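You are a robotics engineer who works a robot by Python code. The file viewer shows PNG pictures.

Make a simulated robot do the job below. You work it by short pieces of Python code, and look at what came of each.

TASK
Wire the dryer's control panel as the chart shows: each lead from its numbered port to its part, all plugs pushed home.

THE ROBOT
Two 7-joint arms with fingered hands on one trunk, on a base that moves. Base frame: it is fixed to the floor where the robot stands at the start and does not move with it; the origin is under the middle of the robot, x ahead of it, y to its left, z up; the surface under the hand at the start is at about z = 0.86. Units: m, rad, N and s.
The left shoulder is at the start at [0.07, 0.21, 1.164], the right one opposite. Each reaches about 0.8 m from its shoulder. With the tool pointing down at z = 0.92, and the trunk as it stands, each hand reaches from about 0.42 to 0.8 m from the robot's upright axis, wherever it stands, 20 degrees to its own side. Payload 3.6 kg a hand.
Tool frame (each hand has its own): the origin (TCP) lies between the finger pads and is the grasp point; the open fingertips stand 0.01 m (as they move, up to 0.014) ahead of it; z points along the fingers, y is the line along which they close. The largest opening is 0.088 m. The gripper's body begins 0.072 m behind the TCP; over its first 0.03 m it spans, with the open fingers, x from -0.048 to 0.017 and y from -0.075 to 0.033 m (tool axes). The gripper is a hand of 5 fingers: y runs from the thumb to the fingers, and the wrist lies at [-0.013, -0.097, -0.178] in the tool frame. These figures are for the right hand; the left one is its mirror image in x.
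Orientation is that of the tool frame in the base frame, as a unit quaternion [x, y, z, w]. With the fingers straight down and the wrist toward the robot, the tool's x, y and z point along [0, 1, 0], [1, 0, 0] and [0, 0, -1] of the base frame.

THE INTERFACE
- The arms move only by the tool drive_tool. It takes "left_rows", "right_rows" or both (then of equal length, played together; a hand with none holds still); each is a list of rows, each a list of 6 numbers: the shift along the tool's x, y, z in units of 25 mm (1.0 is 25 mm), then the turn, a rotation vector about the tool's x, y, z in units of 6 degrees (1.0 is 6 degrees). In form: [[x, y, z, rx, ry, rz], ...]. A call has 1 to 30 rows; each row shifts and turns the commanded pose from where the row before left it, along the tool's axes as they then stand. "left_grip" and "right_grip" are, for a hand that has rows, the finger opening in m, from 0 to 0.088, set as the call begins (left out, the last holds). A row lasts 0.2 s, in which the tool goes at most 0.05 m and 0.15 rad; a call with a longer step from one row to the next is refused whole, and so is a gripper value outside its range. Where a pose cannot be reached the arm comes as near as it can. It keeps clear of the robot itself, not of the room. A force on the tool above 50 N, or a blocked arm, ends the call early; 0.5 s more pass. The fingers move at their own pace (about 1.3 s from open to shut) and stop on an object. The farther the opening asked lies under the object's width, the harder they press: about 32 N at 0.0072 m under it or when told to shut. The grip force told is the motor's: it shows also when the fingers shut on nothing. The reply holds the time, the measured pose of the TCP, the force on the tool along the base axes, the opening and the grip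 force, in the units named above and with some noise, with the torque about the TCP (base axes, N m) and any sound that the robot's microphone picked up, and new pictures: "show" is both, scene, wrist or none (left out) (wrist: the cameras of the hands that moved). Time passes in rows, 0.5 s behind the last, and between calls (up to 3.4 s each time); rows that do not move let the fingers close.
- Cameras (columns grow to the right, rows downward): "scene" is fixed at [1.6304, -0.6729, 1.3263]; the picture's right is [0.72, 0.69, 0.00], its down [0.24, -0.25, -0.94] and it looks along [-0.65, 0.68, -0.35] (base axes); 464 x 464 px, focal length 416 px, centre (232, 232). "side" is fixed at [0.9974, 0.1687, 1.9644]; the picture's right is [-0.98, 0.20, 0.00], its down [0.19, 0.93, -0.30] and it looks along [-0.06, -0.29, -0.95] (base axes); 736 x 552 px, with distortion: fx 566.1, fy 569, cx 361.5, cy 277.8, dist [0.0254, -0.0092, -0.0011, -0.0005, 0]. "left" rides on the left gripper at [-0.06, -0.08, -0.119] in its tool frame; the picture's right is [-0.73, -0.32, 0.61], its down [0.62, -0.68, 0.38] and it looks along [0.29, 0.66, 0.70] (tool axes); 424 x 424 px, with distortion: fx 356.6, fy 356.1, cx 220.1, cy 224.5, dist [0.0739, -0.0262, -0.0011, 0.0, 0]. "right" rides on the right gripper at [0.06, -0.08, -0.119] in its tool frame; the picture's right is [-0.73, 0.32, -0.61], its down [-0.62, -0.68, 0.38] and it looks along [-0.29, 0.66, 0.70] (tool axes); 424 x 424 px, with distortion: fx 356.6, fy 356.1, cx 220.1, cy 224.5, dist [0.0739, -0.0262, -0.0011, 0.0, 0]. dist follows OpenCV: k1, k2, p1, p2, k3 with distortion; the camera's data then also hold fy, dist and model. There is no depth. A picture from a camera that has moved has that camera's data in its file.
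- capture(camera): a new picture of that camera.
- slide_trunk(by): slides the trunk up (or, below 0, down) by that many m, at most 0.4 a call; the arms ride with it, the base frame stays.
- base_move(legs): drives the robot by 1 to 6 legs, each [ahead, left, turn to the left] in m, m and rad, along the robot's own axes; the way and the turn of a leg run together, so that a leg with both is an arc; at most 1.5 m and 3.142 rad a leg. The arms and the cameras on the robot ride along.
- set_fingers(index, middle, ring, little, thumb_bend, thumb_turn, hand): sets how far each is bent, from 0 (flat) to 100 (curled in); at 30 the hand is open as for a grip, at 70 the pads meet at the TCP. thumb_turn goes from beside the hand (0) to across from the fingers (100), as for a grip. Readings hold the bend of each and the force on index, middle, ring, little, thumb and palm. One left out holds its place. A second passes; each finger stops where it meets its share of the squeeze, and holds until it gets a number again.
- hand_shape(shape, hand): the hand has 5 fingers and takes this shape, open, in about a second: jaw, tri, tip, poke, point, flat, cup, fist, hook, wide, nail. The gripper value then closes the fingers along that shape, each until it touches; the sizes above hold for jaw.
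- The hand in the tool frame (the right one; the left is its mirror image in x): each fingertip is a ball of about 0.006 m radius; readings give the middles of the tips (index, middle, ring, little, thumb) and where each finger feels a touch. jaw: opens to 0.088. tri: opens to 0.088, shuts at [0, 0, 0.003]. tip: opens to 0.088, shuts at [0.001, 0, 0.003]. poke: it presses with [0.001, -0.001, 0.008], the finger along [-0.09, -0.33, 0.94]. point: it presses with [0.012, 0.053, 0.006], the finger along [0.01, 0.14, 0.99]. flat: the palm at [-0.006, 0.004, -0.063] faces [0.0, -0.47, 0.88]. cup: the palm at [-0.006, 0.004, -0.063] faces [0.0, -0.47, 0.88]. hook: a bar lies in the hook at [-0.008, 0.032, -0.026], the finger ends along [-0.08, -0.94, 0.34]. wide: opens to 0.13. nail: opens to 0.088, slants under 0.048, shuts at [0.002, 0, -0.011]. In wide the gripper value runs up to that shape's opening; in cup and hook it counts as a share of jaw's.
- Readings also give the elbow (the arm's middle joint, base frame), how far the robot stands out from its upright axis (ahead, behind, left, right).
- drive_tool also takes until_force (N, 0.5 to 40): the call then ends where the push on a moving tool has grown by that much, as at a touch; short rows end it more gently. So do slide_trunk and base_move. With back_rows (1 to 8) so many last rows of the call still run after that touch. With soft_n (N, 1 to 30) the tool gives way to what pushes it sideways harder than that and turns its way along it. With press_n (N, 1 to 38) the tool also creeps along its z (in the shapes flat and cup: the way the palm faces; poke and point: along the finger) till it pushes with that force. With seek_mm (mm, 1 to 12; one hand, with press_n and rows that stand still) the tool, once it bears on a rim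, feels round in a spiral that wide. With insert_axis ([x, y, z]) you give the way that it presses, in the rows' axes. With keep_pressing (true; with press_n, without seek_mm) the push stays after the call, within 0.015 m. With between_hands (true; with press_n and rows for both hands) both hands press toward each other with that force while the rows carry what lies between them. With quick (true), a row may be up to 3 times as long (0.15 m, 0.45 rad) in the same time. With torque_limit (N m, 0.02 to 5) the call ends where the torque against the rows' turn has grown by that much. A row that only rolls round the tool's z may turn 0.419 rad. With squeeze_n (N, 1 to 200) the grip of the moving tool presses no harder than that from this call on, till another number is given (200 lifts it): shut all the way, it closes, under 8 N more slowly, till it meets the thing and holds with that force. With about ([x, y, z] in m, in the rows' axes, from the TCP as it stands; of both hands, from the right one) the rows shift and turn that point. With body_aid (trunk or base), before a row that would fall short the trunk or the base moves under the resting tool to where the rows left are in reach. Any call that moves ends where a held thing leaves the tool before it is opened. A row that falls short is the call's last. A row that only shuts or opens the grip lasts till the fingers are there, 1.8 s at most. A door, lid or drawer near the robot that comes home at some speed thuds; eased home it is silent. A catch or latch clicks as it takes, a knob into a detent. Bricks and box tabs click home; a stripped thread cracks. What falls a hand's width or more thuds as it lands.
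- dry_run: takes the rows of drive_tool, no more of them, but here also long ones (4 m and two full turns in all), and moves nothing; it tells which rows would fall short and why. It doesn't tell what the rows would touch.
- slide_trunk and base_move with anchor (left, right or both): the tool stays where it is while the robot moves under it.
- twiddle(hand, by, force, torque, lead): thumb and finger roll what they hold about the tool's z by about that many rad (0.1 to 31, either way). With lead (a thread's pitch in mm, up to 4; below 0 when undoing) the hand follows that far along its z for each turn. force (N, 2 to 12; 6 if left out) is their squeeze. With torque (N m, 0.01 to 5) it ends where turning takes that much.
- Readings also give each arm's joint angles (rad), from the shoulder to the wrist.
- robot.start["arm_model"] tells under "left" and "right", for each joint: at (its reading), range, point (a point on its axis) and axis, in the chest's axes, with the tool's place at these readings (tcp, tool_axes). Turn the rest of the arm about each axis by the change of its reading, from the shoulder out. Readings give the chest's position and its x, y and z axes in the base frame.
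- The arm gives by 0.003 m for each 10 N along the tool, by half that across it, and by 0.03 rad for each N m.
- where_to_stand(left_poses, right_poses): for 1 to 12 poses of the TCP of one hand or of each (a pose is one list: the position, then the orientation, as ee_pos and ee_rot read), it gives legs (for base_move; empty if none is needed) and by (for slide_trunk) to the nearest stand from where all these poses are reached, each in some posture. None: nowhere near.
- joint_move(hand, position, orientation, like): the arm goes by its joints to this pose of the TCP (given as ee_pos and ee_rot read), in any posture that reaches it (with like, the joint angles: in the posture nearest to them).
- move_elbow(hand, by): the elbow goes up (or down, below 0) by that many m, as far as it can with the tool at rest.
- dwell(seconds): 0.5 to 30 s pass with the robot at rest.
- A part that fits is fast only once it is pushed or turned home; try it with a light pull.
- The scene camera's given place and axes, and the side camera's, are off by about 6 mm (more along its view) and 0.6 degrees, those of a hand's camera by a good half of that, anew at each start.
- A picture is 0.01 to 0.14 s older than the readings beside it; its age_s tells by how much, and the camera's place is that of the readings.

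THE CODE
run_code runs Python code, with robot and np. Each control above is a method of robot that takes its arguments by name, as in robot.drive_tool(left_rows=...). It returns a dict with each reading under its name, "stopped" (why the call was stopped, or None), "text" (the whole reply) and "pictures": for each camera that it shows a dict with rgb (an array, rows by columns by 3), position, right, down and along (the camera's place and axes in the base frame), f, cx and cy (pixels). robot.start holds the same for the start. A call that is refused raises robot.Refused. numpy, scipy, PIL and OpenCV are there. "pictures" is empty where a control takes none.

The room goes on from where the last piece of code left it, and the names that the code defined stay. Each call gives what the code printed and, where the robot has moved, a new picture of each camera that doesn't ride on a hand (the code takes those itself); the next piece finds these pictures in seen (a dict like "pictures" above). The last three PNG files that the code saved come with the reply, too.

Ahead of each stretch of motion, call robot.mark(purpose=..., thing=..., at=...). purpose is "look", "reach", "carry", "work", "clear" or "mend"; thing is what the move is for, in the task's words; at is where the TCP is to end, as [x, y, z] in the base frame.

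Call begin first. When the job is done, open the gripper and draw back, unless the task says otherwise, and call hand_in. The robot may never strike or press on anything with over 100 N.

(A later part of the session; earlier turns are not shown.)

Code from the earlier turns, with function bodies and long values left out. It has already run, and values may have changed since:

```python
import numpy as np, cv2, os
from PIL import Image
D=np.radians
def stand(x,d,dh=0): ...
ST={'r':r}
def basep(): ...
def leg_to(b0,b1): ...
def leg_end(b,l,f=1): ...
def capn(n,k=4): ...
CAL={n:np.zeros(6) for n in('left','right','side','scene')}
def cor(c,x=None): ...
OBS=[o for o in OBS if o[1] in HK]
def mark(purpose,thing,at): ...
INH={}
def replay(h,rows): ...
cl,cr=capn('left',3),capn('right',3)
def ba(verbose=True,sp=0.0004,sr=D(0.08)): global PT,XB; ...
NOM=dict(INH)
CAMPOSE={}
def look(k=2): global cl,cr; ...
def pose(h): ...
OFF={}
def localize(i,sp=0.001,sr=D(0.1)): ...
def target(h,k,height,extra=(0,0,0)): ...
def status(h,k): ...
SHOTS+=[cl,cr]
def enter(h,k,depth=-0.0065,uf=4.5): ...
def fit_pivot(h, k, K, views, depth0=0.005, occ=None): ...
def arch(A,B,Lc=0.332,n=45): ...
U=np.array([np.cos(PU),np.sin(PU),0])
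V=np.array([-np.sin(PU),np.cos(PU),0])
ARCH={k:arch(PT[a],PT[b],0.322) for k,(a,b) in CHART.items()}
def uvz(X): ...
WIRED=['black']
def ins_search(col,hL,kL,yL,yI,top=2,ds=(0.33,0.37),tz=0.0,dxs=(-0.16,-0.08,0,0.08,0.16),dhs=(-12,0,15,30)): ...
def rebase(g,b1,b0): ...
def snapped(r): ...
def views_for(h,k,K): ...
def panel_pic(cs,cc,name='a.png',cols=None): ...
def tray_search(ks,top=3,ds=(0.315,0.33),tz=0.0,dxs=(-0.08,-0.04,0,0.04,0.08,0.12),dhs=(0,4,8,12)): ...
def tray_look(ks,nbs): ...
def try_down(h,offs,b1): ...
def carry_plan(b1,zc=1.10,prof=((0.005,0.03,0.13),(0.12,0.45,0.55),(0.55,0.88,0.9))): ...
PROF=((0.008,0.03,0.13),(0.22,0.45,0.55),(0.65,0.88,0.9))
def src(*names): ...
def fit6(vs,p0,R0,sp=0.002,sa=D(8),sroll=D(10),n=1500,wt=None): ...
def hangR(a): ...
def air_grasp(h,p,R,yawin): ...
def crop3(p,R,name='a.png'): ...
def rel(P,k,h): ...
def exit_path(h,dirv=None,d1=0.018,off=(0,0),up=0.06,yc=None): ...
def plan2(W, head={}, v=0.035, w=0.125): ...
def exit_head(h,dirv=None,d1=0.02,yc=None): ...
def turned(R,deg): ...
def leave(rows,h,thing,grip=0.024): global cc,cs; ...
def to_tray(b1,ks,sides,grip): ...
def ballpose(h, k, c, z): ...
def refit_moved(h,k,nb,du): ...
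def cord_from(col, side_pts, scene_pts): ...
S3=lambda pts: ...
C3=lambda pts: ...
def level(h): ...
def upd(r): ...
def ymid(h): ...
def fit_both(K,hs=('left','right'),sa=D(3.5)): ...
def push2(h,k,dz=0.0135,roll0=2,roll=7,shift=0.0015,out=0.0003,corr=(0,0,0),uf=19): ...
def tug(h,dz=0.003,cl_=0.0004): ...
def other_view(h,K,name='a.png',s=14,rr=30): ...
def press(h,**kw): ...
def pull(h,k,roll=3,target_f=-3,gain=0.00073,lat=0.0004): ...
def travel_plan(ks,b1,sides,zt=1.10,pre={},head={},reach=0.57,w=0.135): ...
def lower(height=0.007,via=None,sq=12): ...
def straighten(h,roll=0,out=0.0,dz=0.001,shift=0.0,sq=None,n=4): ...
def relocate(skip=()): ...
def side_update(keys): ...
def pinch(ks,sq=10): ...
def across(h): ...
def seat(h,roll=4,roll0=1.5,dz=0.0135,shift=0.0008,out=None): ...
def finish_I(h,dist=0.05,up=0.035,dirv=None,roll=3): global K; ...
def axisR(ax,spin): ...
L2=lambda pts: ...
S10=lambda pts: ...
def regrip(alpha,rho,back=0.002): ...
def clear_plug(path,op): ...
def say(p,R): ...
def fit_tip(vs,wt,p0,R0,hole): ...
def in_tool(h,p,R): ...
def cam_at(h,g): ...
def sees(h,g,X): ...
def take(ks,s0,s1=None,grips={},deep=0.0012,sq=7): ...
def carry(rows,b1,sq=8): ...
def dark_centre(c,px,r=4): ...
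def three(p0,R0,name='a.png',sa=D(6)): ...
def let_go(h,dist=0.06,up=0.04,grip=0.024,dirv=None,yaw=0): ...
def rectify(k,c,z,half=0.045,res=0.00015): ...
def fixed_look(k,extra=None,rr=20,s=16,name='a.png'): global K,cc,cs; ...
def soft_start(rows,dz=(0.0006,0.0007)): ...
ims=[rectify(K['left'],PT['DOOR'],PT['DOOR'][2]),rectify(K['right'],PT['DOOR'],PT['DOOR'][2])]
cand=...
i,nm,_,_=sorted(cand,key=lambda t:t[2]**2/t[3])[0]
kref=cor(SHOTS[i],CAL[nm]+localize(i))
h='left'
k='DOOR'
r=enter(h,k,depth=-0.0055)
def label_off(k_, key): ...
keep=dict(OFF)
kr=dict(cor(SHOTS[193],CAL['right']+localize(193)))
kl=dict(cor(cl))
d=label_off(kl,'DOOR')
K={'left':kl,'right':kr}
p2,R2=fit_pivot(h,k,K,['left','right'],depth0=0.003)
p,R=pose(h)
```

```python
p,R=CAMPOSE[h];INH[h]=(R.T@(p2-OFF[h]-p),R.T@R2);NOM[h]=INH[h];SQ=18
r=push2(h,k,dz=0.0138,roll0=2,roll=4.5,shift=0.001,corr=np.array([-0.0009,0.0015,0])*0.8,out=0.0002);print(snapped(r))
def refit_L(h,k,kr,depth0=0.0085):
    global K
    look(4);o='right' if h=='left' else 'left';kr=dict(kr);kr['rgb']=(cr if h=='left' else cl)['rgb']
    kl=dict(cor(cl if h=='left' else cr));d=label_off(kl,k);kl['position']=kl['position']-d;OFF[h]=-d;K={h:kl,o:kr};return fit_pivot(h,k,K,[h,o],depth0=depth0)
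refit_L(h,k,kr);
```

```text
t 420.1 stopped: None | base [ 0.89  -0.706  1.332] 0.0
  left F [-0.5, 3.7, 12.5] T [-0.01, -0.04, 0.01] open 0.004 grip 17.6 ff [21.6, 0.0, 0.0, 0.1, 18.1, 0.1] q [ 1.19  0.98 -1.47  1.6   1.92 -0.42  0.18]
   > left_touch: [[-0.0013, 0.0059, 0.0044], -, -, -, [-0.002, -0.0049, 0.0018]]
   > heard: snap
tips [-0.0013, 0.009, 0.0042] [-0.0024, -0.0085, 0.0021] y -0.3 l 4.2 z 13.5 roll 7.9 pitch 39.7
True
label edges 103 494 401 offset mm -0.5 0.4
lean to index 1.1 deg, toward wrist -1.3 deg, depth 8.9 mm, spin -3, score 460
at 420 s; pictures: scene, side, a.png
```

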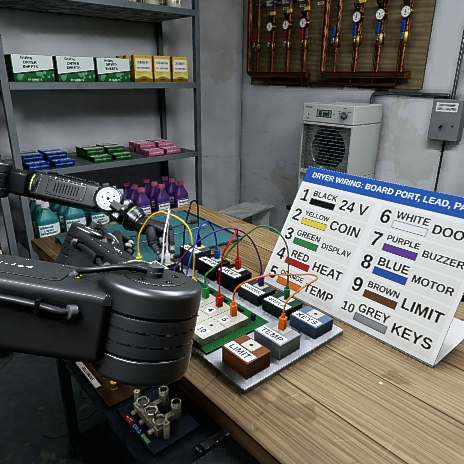

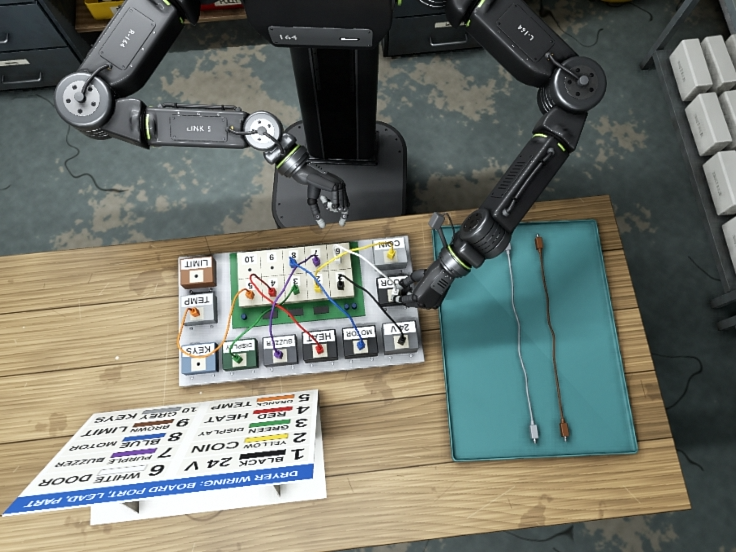

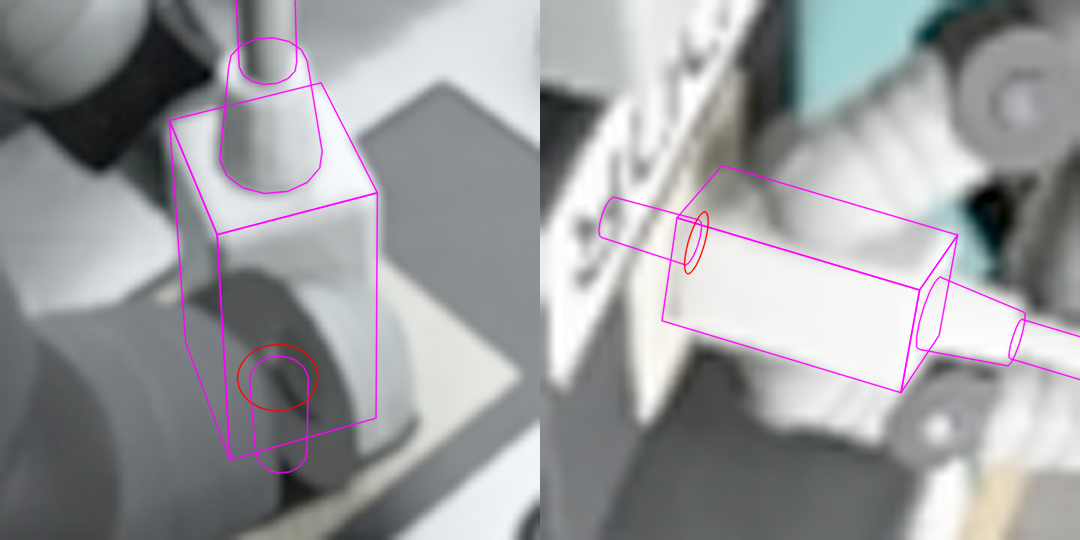

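```python
fz=pull('left','DOOR',roll=4.5,gain=0.00068);print(fz)
if fz>-1.8: r=tug('left',dz=0.002);fz=r['left_wrist_force'][2];print(fz)
refit_L('left','DOOR',kr)
if fz<-1.5: WIRED.append('white');ARCH['white']=arch(PT['6'],PT['DOOR'])
cs=capn('side',4);cc=capn('scene',4);panel_pic(cs,cc,name='b.png')
```

```text
t 421.6 stopped: None | base [ 0.891 -0.705  1.332] -0.0
  left F [1.4, 1.5, -1.9] T [0.04, -0.01, 0.0] open 0.004 grip 17.9 ff [17.9, 0.1, 0.1, 0.1, 15.9, 0.1] q [ 1.24  0.96 -1.49  1.57  1.9  -0.51  0.25]
   > left_touch: [[-0.0008, 0.0056, 0.0039], -, -, -, [0.0001, -0.0062, 0.0013]]
tips [-0.0013, 0.0076, 0.0044] [0.0, -0.0098, 0.0014] y -1.3 l 4.8 z 16.6 roll 3.2 pitch 39.5
196 left 
197 right 
left no holes seen
right no holes seen
lean to index 0.0 deg, toward wrist 1.6 deg, depth 9.2 mm, spin -0, score 440
-1.9
label edges 95 488 409 offset mm -1.6 -0.7
lean to index -0.7 deg, toward wrist -0.3 deg, depth 7.3 mm, spin -2, score 505
at 422 s; pictures: scene, side, a.png, b.png
```

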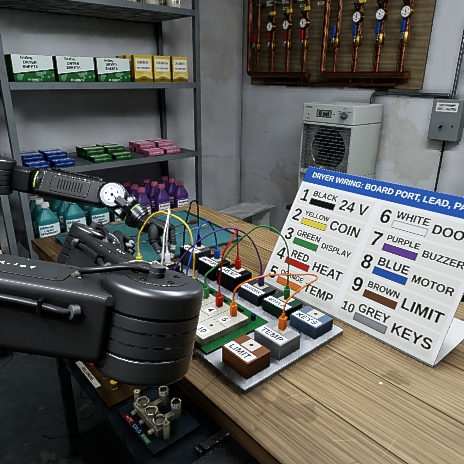

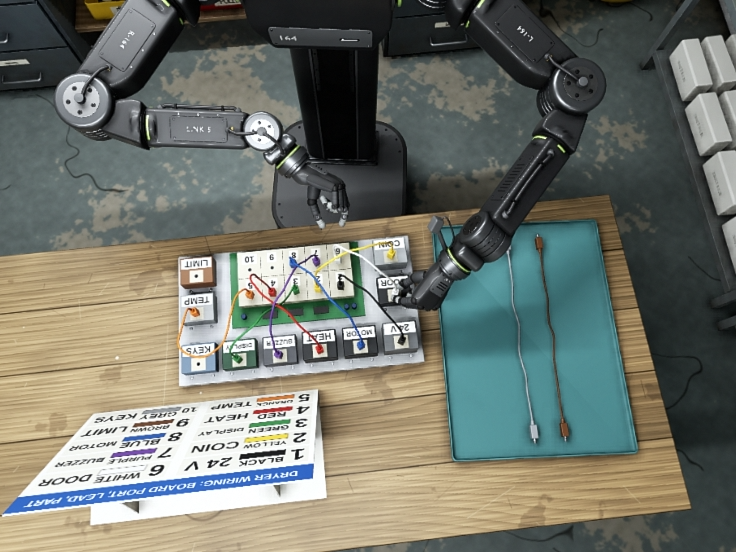

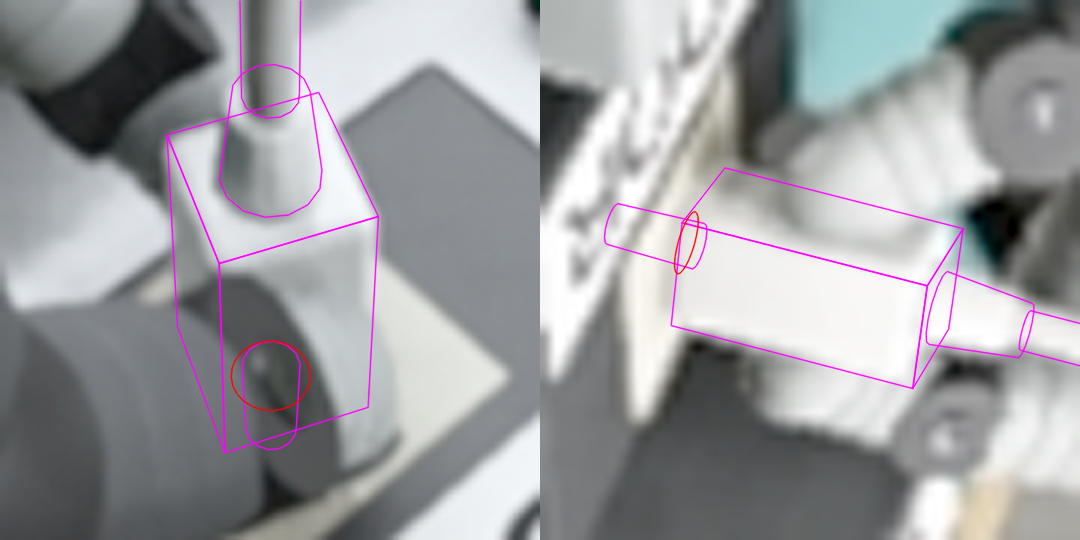

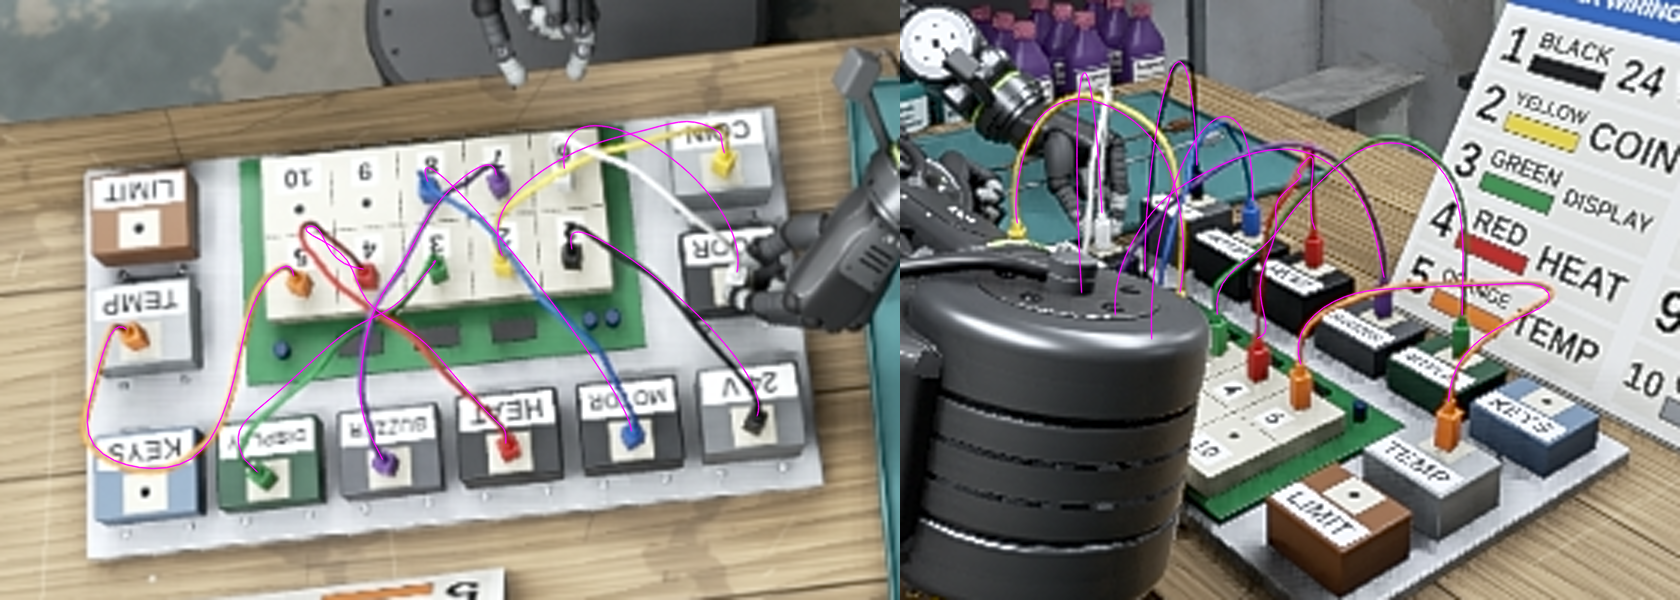

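```python
r=upd(robot.dwell(seconds=0.5));print([l for l in r['text'].split('\n') if 'force' in l and 'left' in l])
print(np.round(uvz(ARCH['orange'])[::3],3));print(np.round(uvz(ARCH['red'])[::4],3));print(np.round(uvz(ARCH['green'])[::4],3))
for yL in (-10,0,10,20,30):
    ins_search('grey','right','KEYS',yL,90,top=1,ds=(0.33,0.37,0.41),dxs=(-0.16,-0.08,0,0.08,0.16),dhs=(0,15,30))
```

```text
['left_wrist_force: [1.4, 0.2, -3.2]', 'left_mean force: [1.86, 0.93, -2.9]', 'left_grip_force: 17.8', 'left_finger forces: [17.2, 0.1, 0.0, 0.0, 16.1, 0.0]']
[[0.088 0.054 0.925]
 [0.088 0.054 0.948]
 [0.095 0.066 0.965]
 [0.105 0.085 0.972]
 [0.112 0.106 0.971]
 [0.118 0.127 0.968]
 [0.126 0.148 0.965]
 [0.139 0.166 0.965]
 [0.158 0.176 0.97 ]
 [0.179 0.173 0.977]
 [0.197 0.16  0.98 ]
 [0.2   0.139 0.979]
 [0.196 0.117 0.975]
 [0.192 0.096 0.968]
 [0.19  0.083 0.95 ]]
[[ 0.044  0.054  0.925]
 [ 0.06   0.048  0.947]
 [ 0.062  0.042  0.975]
 [ 0.065  0.049  1.002]
 [ 0.049  0.065  1.016]
 [ 0.035  0.089  1.021]
 [ 0.019  0.112  1.02 ]
 [-0.002  0.129  1.014]
 [-0.019  0.152  1.011]
 [-0.035  0.17   0.998]
 [-0.039  0.173  0.97 ]
 [-0.038  0.176  0.942]]
[[-0.     0.054  0.925]
 [-0.001  0.065  0.952]
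 [ 0.011  0.084  0.97 ]
 [ 0.021  0.1    0.993]
 [ 0.034  0.113  1.016]
 [ 0.048  0.129  1.036]
 [ 0.067  0.148  1.048]
 [ 0.09   0.163  1.04 ]
 [ 0.106  0.172  1.017]
 [ 0.11   0.176  0.988]
 [ 0.113  0.175  0.959]
 [ 0.114  0.176  0.93 ]]
rL KEYS -10, lI 10 90: n8 mg 0.08 d0.41 dx-0.16 dh0 [ 1.007 -0.715  1.475] hands 120 st 27plate 23plate | L  | I 
rL KEYS 0, lI 10 90: n19 mg 0.34 d0.41 dx-0.08 dh0 [ 1.087 -0.722  1.475] hands 139 st 27plate 23plate | L  | I 
rL KEYS 10, lI 10 90: n29 mg 0.47 d0.41 dx-0.08 dh15 [ 1.087 -0.722  1.737] hands 158 st 27plate 23plate | L  | I 
rL KEYS 20, lI 10 90: n36 mg 0.46 d0.41 dx-0.08 dh15 [ 1.087 -0.722  1.737] hands 173 st 27plate 23plate | L  | I 
rL KEYS 30, lI 10 90: n34 mg 0.42 d0.41 dx0 dh15 [ 1.167 -0.73   1.737] hands 177 st 27plate 23plate | L  | I
at 422 s; pictures: scene, side
```

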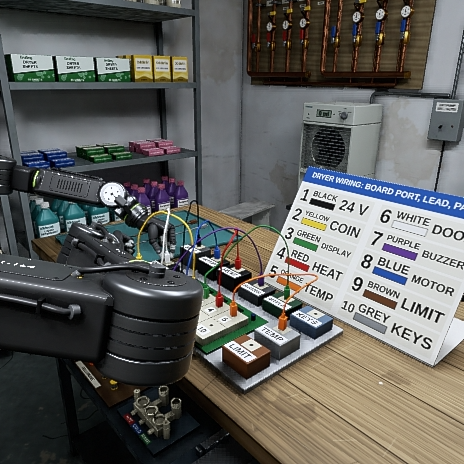

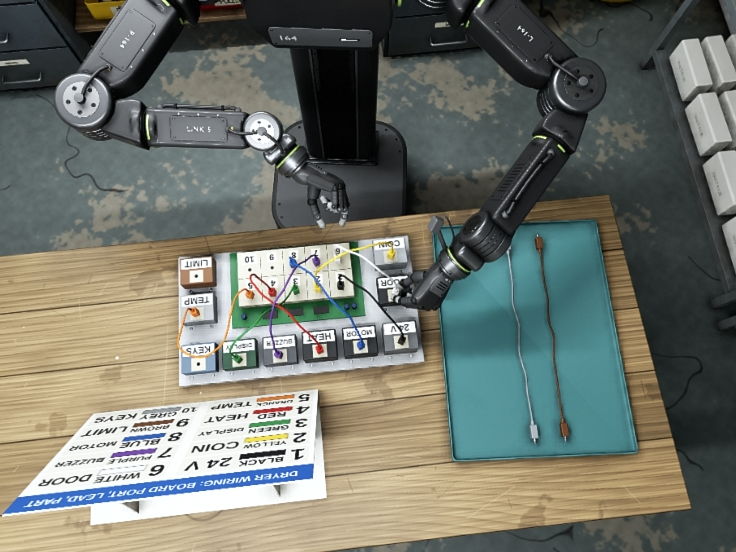

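```python
cord_from('white',S3([(565,160),(567,146),(590,150),(620,162),(655,190),(690,222),(720,245),(735,265)]),C3([(1086,270),(1090,220),(1096,160),(1101,105),(1103,83),(1106,100),(1106,160),(1104,215)]))
KS={'left':'greyn','right':'greyf'};SIDES={'left':0,'right':0}
bts=tray_search(KS,top=8,ds=(0.305,0.32),dxs=(-0.2,-0.16,-0.12,-0.08,-0.04,0),dhs=(0,4,8,12,16))
```

```text
white cost 94 mid [-0.121  0.048  1.062] top 1.062
score 0.22 d0.305 dx-0.08 dh4 [ 0.518 -0.562  1.545] far elbow 0.83 near margin 0.25 q2 0.10 | 
score 0.22 d0.305 dx-0.04 dh4 [ 0.558 -0.566  1.545] far elbow 0.80 near margin 0.25 q2 0.22 | 
score 0.17 d0.305 dx-0.12 dh0 [ 0.478 -0.558  1.475] far elbow 0.68 near margin 0.25 q2 0.09 | 
score 0.16 d0.305 dx-0.08 dh0 [ 0.518 -0.562  1.475] far elbow 0.67 near margin 0.25 q2 0.22 | 
score 0.16 d0.305 dx-0.16 dh0 [ 0.438 -0.555  1.475] far elbow 0.65 near margin 0.25 q2 -0.05 | 
score 0.14 d0.32 dx-0.12 dh4 [ 0.477 -0.573  1.545] far elbow 0.67 near margin 0.15 q2 -0.08 | 
score 0.14 d0.32 dx-0.08 dh4 [ 0.517 -0.577  1.545] far elbow 0.66 near margin 0.15 q2 0.06 | 
score 0.14 d0.32 dx-0.04 dh4 [ 0.557 -0.581  1.545] far elbow 0.61 near margin 0.15 q2 0.18 |
at 422 s; pictures: none, as the robot has not moved
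```

```python
BT=bts[0];hd={'left':exit_head('left')};print(np.round(uvz(pose('left')[0]),3),np.round(uvz(pose('right')[0]),3))
rows0=travel_plan(KS,BT,SIDES,pre={'left':[((-0.235,0.088,0.98),0.03),((-0.26,0.06,1.085),0.25)],'right':[((-0.07,-0.065,1.04),0.1),((-0.02,-0.04,1.10),0.35)]},head=hd)
print(np.round(uvz(np.array([g[0] for g in replay('left',rows0)]))[::3],3));print(np.round(uvz(np.array([g[0] for g in replay('right',rows0)]))[::3],3))
```

```text
[-0.195  0.082  0.917] [-0.083 -0.052  0.97 ]
-- up 20
left: ik 0 static 27 24V/index@4
right: ik 0 static 145 COIN/index@4 
hands 72@19
-- drive [0.093 0.39  0.212] least edge distance 0.305
left: ik 0 static 178 COIN/thumb@5
right: ik 0 static 172 24V/index@9 
hands 72@3
-- down
left: ik 0 static 0 table/thumb@10
right: ik 0 static -1 table/index@10 
hands 68@1
dry 19 rows: every row is in reach
[[-0.195  0.081  0.917]
 [-0.215  0.087  0.926]
 [-0.238  0.083  0.995]
 [-0.25   0.057  1.079]
 [-0.173  0.01   1.09 ]
 [-0.089 -0.039  1.095]
 [-0.013 -0.082  1.1  ]]
[[-0.082 -0.053  0.976]
 [-0.071 -0.061  1.028]
 [-0.043 -0.052  1.072]
 [-0.003 -0.034  1.098]
 [ 0.049 -0.014  1.1  ]
 [ 0.101  0.005  1.1  ]
 [ 0.148  0.022  1.1  ]]
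at 422 s; pictures: scene, side
```

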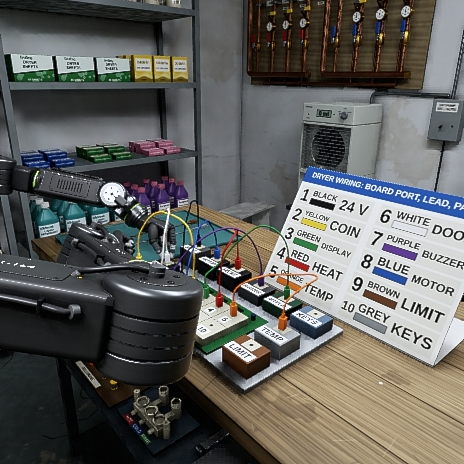

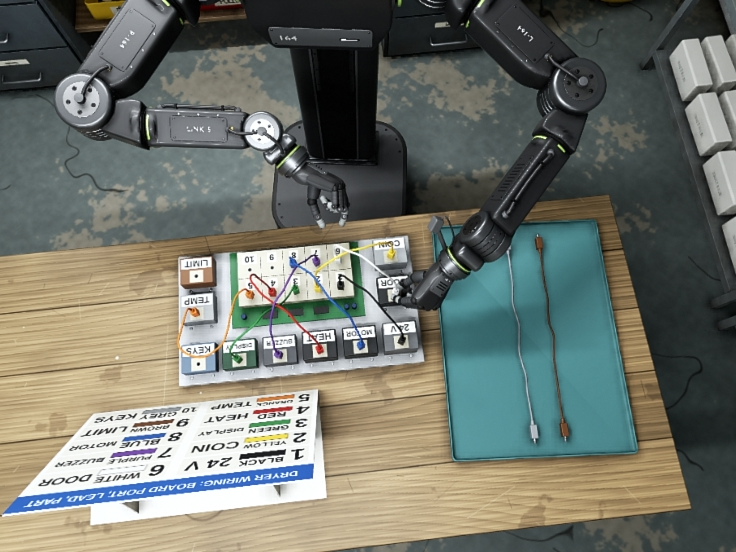

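```python
rows0=travel_plan(KS,BT,SIDES,pre={'left':[((-0.228,0.086,0.99),0.03),((-0.22,0.055,1.09),0.25)],'right':[((-0.07,-0.065,1.04),0.1),((-0.02,-0.04,1.10),0.35)]},head=hd)
```

```text
-- up 19
left: ik 0 static 28 24V/index@4
right: ik 0 static 149 COIN/index@4 
hands 72@18
-- drive [0.093 0.39  0.212] least edge distance 0.305
left: ik 0 static 178 COIN/thumb@5
right: ik 0 static 172 24V/index@9 
hands 72@3
-- down
left: ik 0 static 0 table/thumb@10
right: ik 0 static -1 table/index@10 
hands 68@1
dry 19 rows: every row is in reach
at 422 s; pictures: scene, side
```

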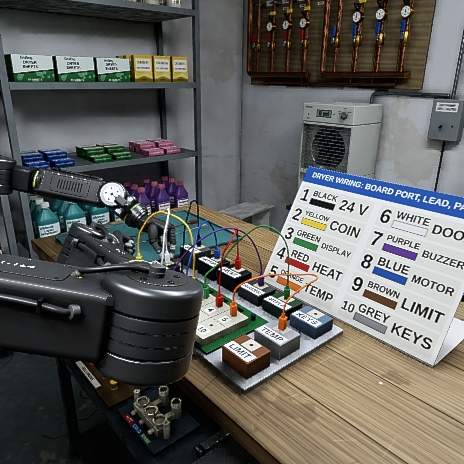

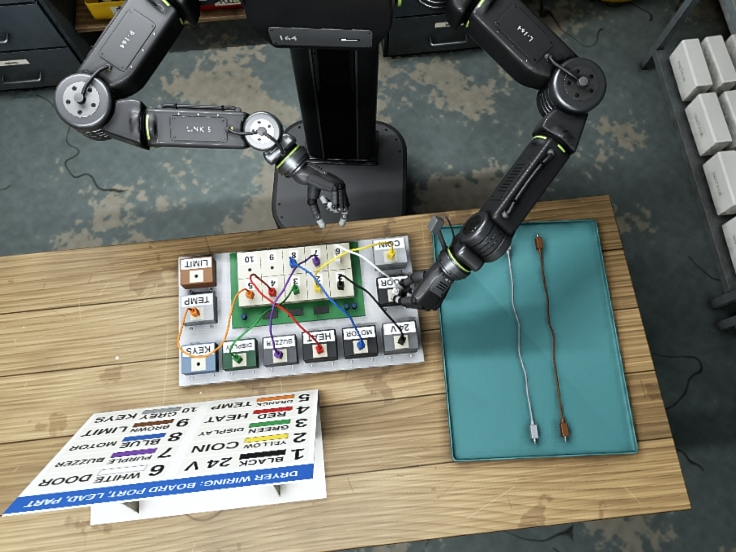

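```python
r=leave(rows0,'left','white');LEAD='grey'
```

```text
t 426.9 stopped: None | base [ 0.893 -0.706  1.332] 0.001
  left F [0.4, 0.0, 1.0] T [0.03, -0.02, -0.01] open 0.0249 grip 0.0 ff [0.0, 0.0, 0.0, 0.0, 0.0, 0.0] q [ 1.74  0.34 -1.49  1.42  2.32 -1.33 -0.48]
  right F [0.1, 0.9, 1.2] T [-0.06, -0.01, 0.01] open 0.0235 grip 0.0 ff [0.0, 0.0, 0.0, 0.0, 0.0, 0.0] q [ 1.87  1.14 -1.72  2.03  1.38 -0.63 -0.7 ]
at 427 s; pictures: scene, side, a.png
```

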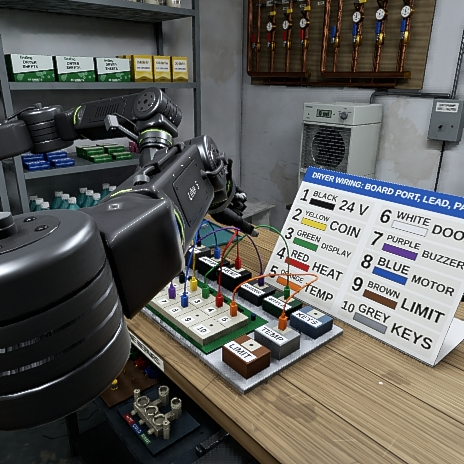

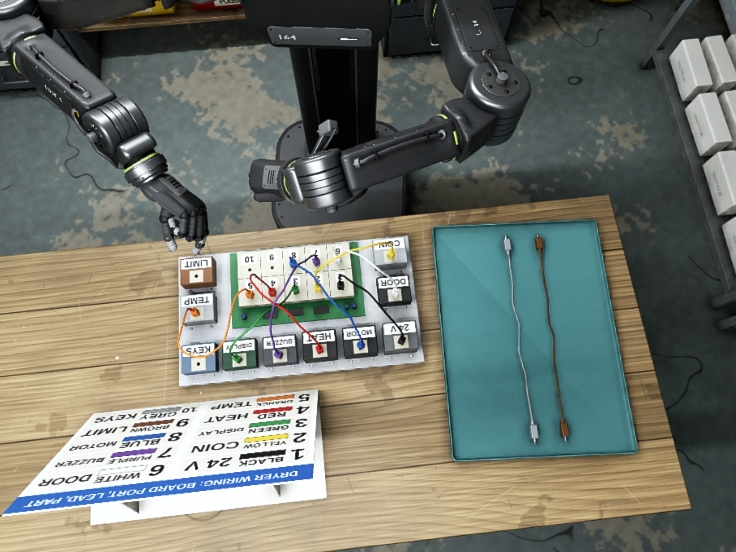

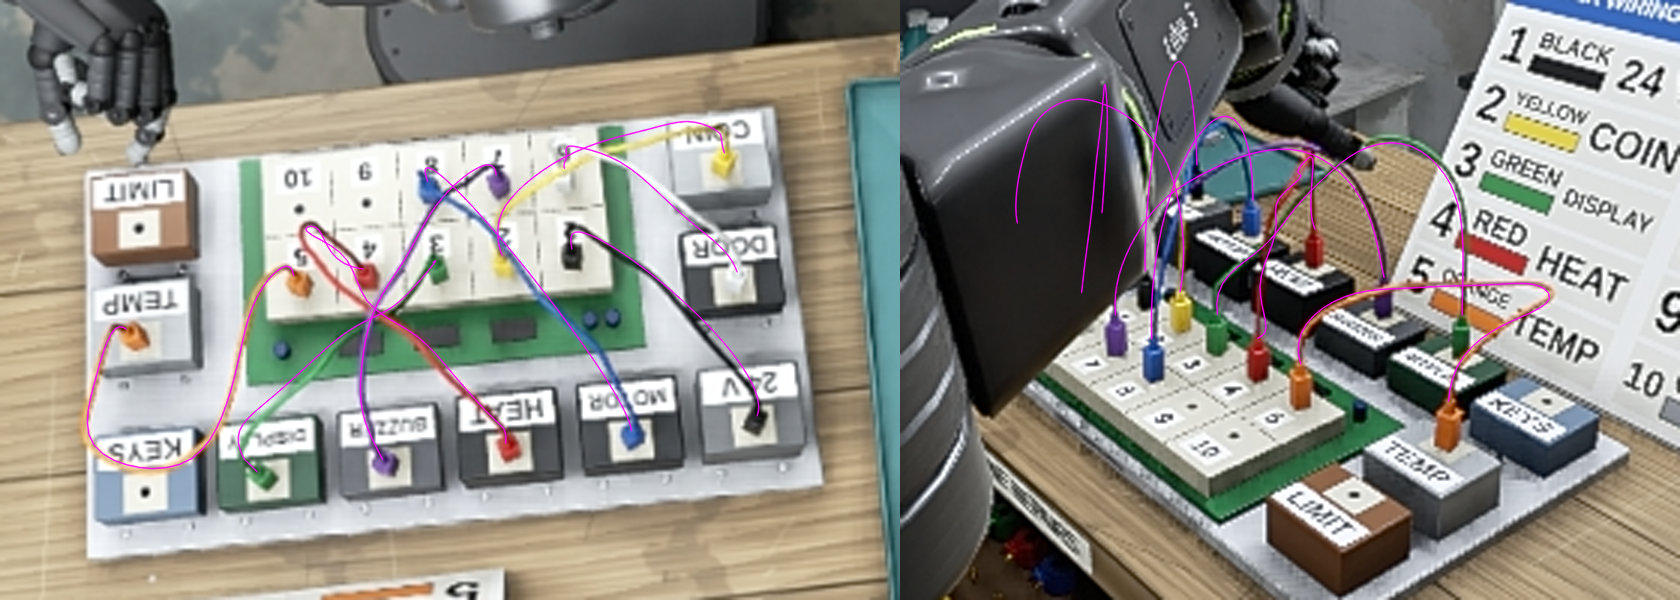

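```python
to_tray(BT,KS,SIDES,{'left':0.019,'right':0.019});look(6);tray_look(KS,['brown'])
```

```text
t 429.9 stopped: None | base [ 0.512 -0.562  1.548] 0.002
  left F [0.5, -0.2, -0.9] T [0.0, 0.0, 0.02] open 0.0249 grip 0.0 ff [0.0, 0.1, 0.0, 0.1, 0.0, 0.1] q [ 1.74  0.34 -1.49  1.42  2.32 -1.33 -0.48]
  right F [1.0, 1.0, 0.1] T [-0.02, -0.01, 0.0] open 0.0235 grip 0.0 ff [0.1, 0.1, 0.1, 0.0, 0.1, 0.0] q [ 1.87  1.14 -1.72  2.03  1.38 -0.63 -0.7 ]
left: ik 0 static 22 table/thumb@9
right: ik 0 static 21 table/index@9 
hands 68@1
t 433.1 stopped: None | base [ 0.512 -0.562  1.548] 0.003
  left F [-0.5, 0.2, 0.2] T [-0.02, 0.02, -0.04] open 0.0194 grip 0.1 ff [0.0, 0.0, 0.1, 0.0, 0.0, 0.0] q [ 1.31  0.1  -1.63  1.13  2.3  -1.26 -0.63]
  right F [-0.1, 0.1, 0.4] T [0.0, 0.0, -0.01] open 0.0157 grip 0.1 ff [0.0, 0.0, 0.1, 0.1, 0.1, 0.0] q [ 1.28  0.48 -1.51  0.93  1.86 -0.36 -1.62]
left err mm [ 0.3 -1.  -0.5] deg [ 0.07 -0.05 -0.24] read-cam [-0.2  1.7  0.3] elbow [0.3073, -0.1933, 1.0846]
right err mm [-1.  -1.4  1.3] deg [0.17 0.09 0.02] read-cam [0.1 1.  0. ] elbow [0.847, -0.2241, 1.0876]
left greyn seen at mm [ 0.3 -1.7  0.6] yaw -0.7 score 220
left offset [ 0.3 -1.7  0.6]
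right greyf seen at mm [-0.1 -1.   1.4] yaw 0.1 score 438
right offset [-0.5 -0.   1. ]
at 433 s; pictures: scene, side, a.png
```

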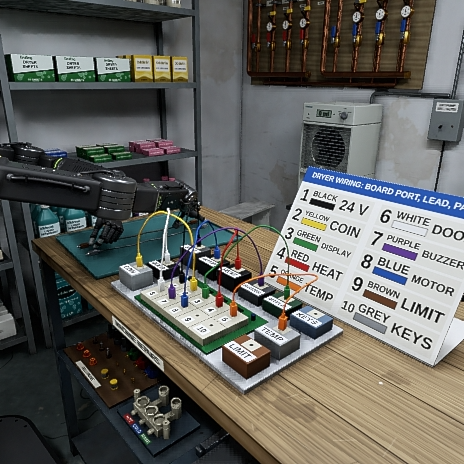

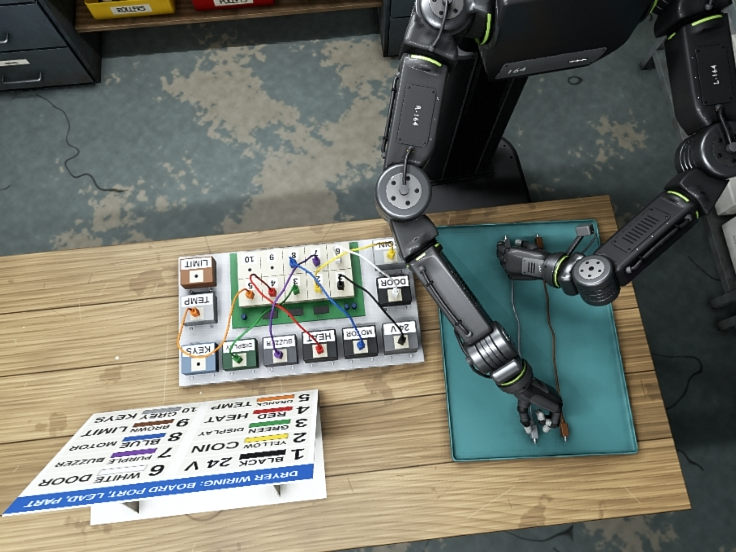

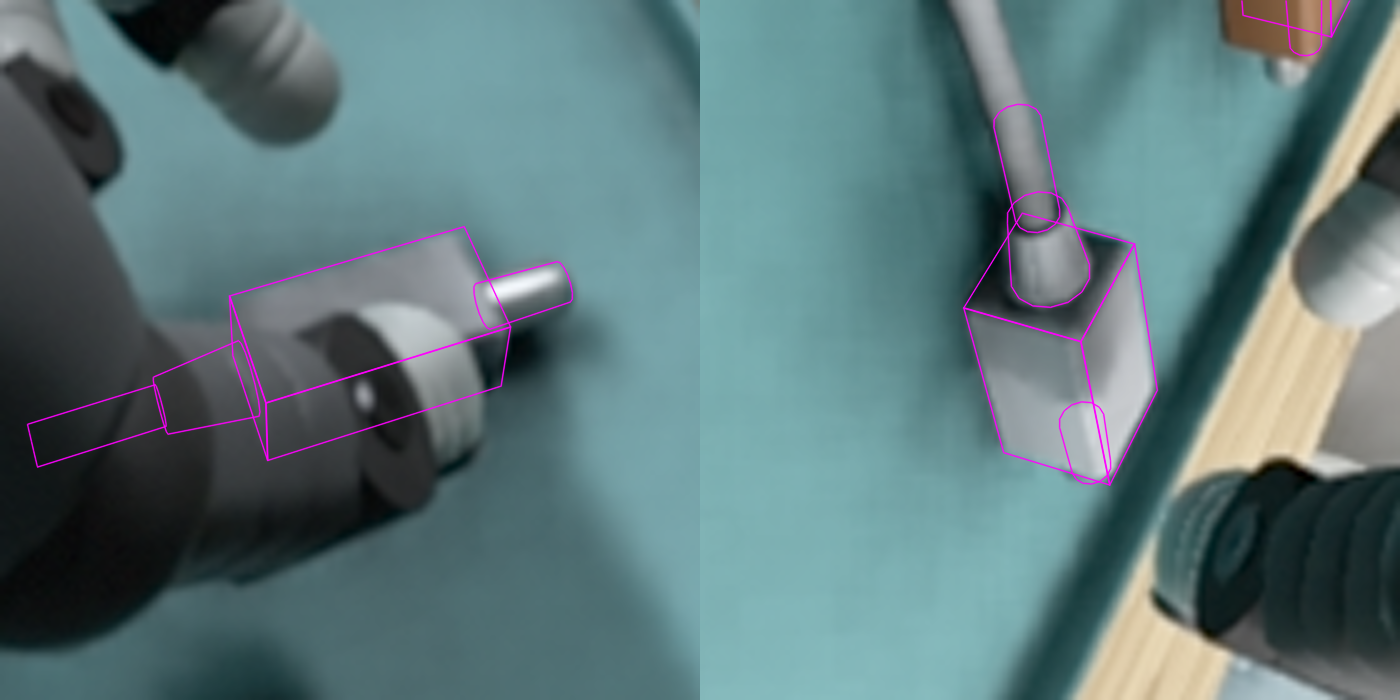

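```python
ok=take(KS,SIDES);print(ok)
```

```text
t 434.7 stopped: None | base [ 0.512 -0.562  1.548] 0.003
  left F [0.5, 1.0, 1.2] T [0.0, 0.03, 0.0] open 0.0191 grip 0.0 ff [0.0, 0.0, 0.0, 0.0, 1.5, 0.0] q [ 1.27  0.09 -1.64  1.09  2.28 -1.25 -0.66]
  right F [0.0, -0.2, -0.5] T [-0.01, 0.03, -0.02] open 0.0157 grip 0.1 ff [0.2, 0.1, 0.1, 0.0, 0.0, 0.0] q [ 1.23  0.45 -1.45  0.86  1.89 -0.38 -1.73]
   > left_touch: [-, -, -, -, [0.0052, -0.0185, 0.0095]]
above grasp mm {'left': np.float64(0.9), 'right': np.float64(-1.2)}
t 436.1 stopped: None | base [ 0.513 -0.562  1.548] 0.003
  left F [-0.1, 0.6, 2.5] T [-0.01, 0.02, -0.03] open 0.0057 grip 4.9 ff [4.5, 0.0, 0.1, 0.1, 5.0, 0.0] q [ 1.27  0.08 -1.64  1.09  2.28 -1.25 -0.66]
  right F [0.2, 0.6, 3.3] T [0.02, 0.03, -0.01] open 0.0065 grip 6.9 ff [8.1, 0.0, 0.0, 0.2, 5.4, 0.1] q [ 1.22  0.44 -1.45  0.86  1.89 -0.37 -1.73]
   > left_mean force: [-0.03, 0.08, 1.71]
   > left_touch: [[-0.0008, 0.0056, 0.0056], -, -, -, [-0.0003, -0.0081, 0.004]]
   > right_mean force: [0.24, 0.39, 1.64]
   > right_touch: [[0.0012, 0.0081, 0.0063], -, -, -, [0.0009, -0.0046, 0.0026]]
left contacts: index lower than thumb by 0.9 mm; heights over mat [7.3 8.2]
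left index-thumb: along pin 0.7 across -1.3 gap 21.2
left dx mm [-0.6 -0.  -1.4] rot [0.8 1.8 0.5] score 324 mid [-2.3 -1.4  5.6] tip [-17.4  -1.7  19.2] tilt -48.2
right contacts: index lower than thumb by 2.6 mm; heights over mat [5.2 7.8]
right index-thumb: along pin 0.1 across -0.3 gap 19.9
left tips from plug middle: along [-2.2 -2.6] across [-0.3  1. ]
right tips from plug middle: along [-3.2 -3.3] across [1.  1.4]
True
at 436 s; pictures: scene, side, a.png
```

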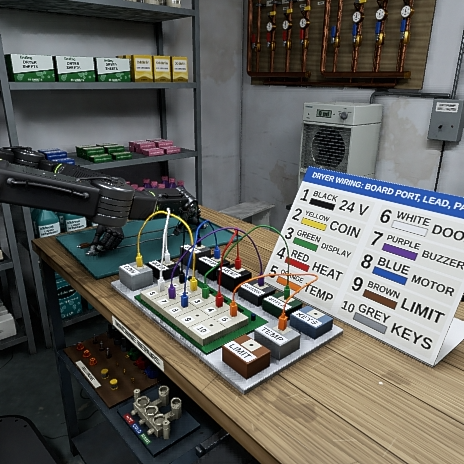

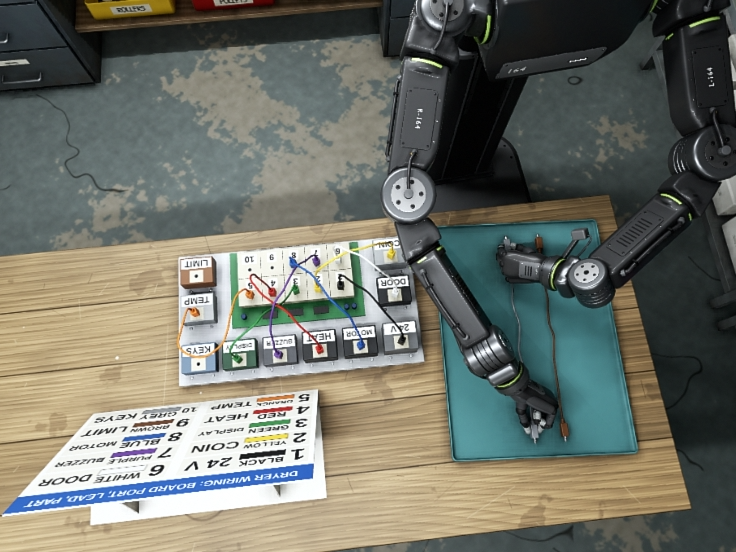

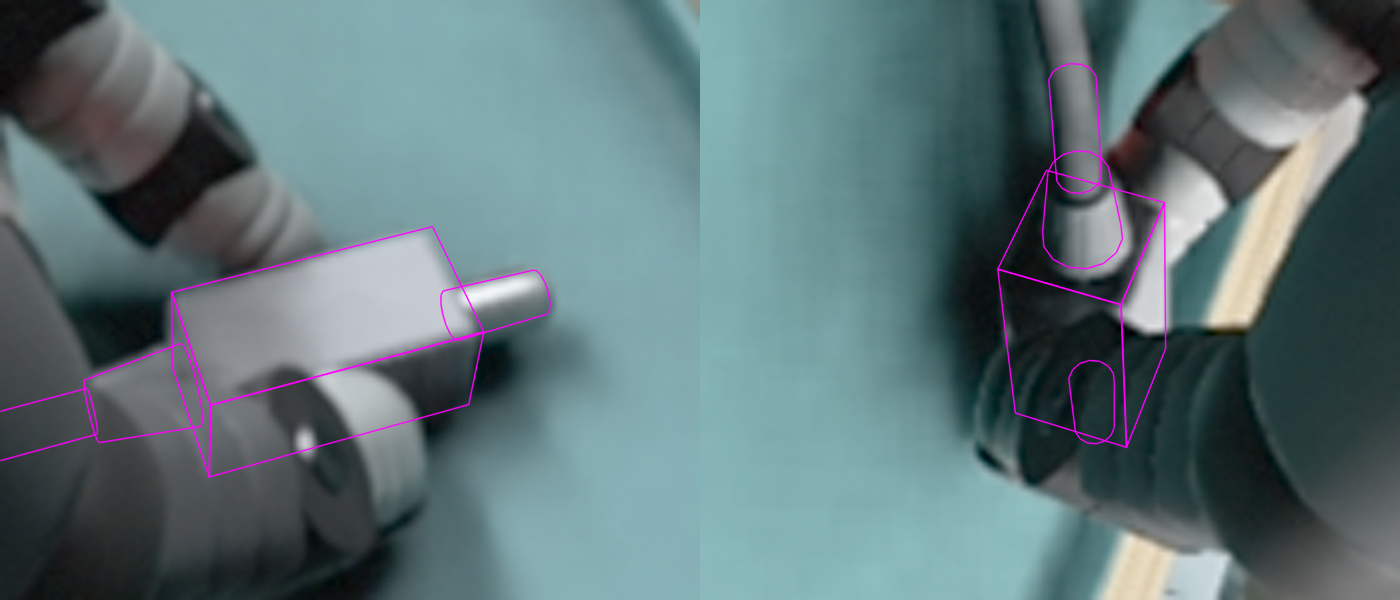

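```python
SOCK={'left':'10','right':'KEYS'}
for yL in (10,20,30):
    YAW={'left':D(90),'right':D(yL)}
    bs=ins_search('grey','right','KEYS',yL,90,top=2,ds=(0.37,0.41),dxs=(-0.16,-0.12,-0.08,-0.04,0),dhs=(4,10,16,22))
    try_down('right',[(0,0),(0.015,0),(0.03,0),(0.02,0.015),(0.03,0.015),(0.04,0.01)],bs[0])
try_down('left',[(0,0),(0,-0.01),(0,-0.02)],bs[0])
```

```text
rL KEYS 10, lI 10 90: n40 mg 0.42 d0.41 dx-0.08 dh10 [ 1.087 -0.722  1.649] hands 158 st 27plate 23plate | L  | I 
rL KEYS 10, lI 10 90: n40 mg 0.42 d0.41 dx-0.12 dh16 [ 1.047 -0.718  1.754] hands 158 st 27plate 23plate | L  | I 
right off (0, 0) ik 0 static 31plate | arch5 -6@13
right off (0.015, 0) ik 0 static 31plate | arch5 4@11
right off (0.03, 0) ik 0 static 31plate | arch5 12@17
right off (0.02, 0.015) ik 0 static 31plate | arch5 12@17
right off (0.03, 0.015) ik 0 static 31plate | arch5 12@17
right off (0.04, 0.01) ik 0 static 31plate | arch5 12@17
rL KEYS 20, lI 10 90: n40 mg 0.42 d0.41 dx-0.08 dh10 [ 1.087 -0.722  1.649] hands 173 st 27plate 23plate | L  | I 
rL KEYS 20, lI 10 90: n40 mg 0.44 d0.41 dx-0.04 dh10 [ 1.127 -0.726  1.649] hands 173 st 27plate 23plate | L  | I 
right off (0, 0) ik 0 static 31plate | arch5 -5@12
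right off (0.015, 0) ik 0 static 31plate | arch5 6@11
right off (0.03, 0) ik 0 static 31plate
right off (0.02, 0.015) ik 0 static 31plate
right off (0.03, 0.015) ik 0 static 31plate
right off (0.04, 0.01) ik 0 static 31plate
rL KEYS 30, lI 10 90: n38 mg 0.42 d0.41 dx0 dh16 [ 1.167 -0.73   1.754] hands 177 st 27plate 23plate | L  | I 
rL KEYS 30, lI 10 90: n38 mg 0.44 d0.37 dx0 dh22 [ 1.17  -0.69   1.859] hands 177 st 27plate 23plate | L  | I 
right off (0, 0) ik 0 static 31plate | arch5 -3@12
right off (0.015, 0) ik 0 static 31plate | arch5 8@11
right off (0.03, 0) ik 0 static 31plate
right off (0.02, 0.015) ik 0 static 31plate
right off (0.03, 0.015) ik 0 static 31plate
right off (0.04, 0.01) ik 0 static 31plate
left off (0, 0) ik 0 static 26plate
left off (0, -0.01) ik 0 static 26plate
left off (0, -0.02) ik 0 static 26plate
at 436 s; pictures: none, as the robot has not moved
```

```python
YAW={'left':D(90),'right':D(20)};B1=np.array(stand(1.087,0.41,0.0));B1=ins_search('grey','right','KEYS',20,90,top=1,ds=(0.41,),dxs=(-0.08,),dhs=(10,))[0]
OFFS={'left':(0,-0.005),'right':(0.022,0.010)}
rows,ok=carry_plan(B1,prof=PROF);print(ok,len(rows['left_rows']))
b0=basep()[0];leg=leg_to(b0,B1);g=replay('right',rows)[-1];g2=replay('left',rows)[-1]
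print(np.round([uvz(rebase(g,b0,leg_end(b0,leg,f))[0]) for f in np.linspace(0,1,8)],3));print(np.round([uvz(rebase(g2,b0,leg_end(b0,leg,f))[0]) for f in np.linspace(0,1,8)],3))
```

```text
rL KEYS 20, lI 10 90: n1 mg 0.42 d0.41 dx-0.08 dh10 [ 1.087 -0.722  1.649] hands 173 st 27plate 23plate | L  | I 
-- lift
left: ik 0 static 44 table/thumb@2
right: ik 0 static 45 table/thumb@2 
hands 117@3
cord [0.325 0.318 0.309 0.3   0.292 0.278 0.266 0.256 0.236 0.228] angle [ 3. 10. 20. 31. 42. 53. 64. 74. 85. 90.]
-- drive [-0.176 -0.569  0.101] least edge distance 0.305
left: ik 0 static 179 COIN/thumb@7
right: ik 0 static 101 chart/palm@5 
hands 202@8
-- down
left: ik 0 static 28 plate/index@12
right: ik 0 static 32 plate/thumb@12 
hands 177@11
dry 19 rows: every row is in reach
True 19
[[-0.302  0.269  1.1  ]
 [-0.229  0.254  1.1  ]
 [-0.155  0.24   1.1  ]
 [-0.081  0.227  1.1  ]
 [-0.007  0.215  1.1  ]
 [ 0.067  0.204  1.1  ]
 [ 0.141  0.195  1.1  ]
 [ 0.215  0.186  1.1  ]]
[[-0.447  0.088  1.1  ]
 [-0.371  0.071  1.1  ]
 [-0.295  0.055  1.1  ]
 [-0.218  0.041  1.1  ]
 [-0.142  0.027  1.1  ]
 [-0.065  0.014  1.1  ]
 [ 0.012  0.003  1.1  ]
 [ 0.089 -0.008  1.1  ]]
at 436 s; pictures: scene, side
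```

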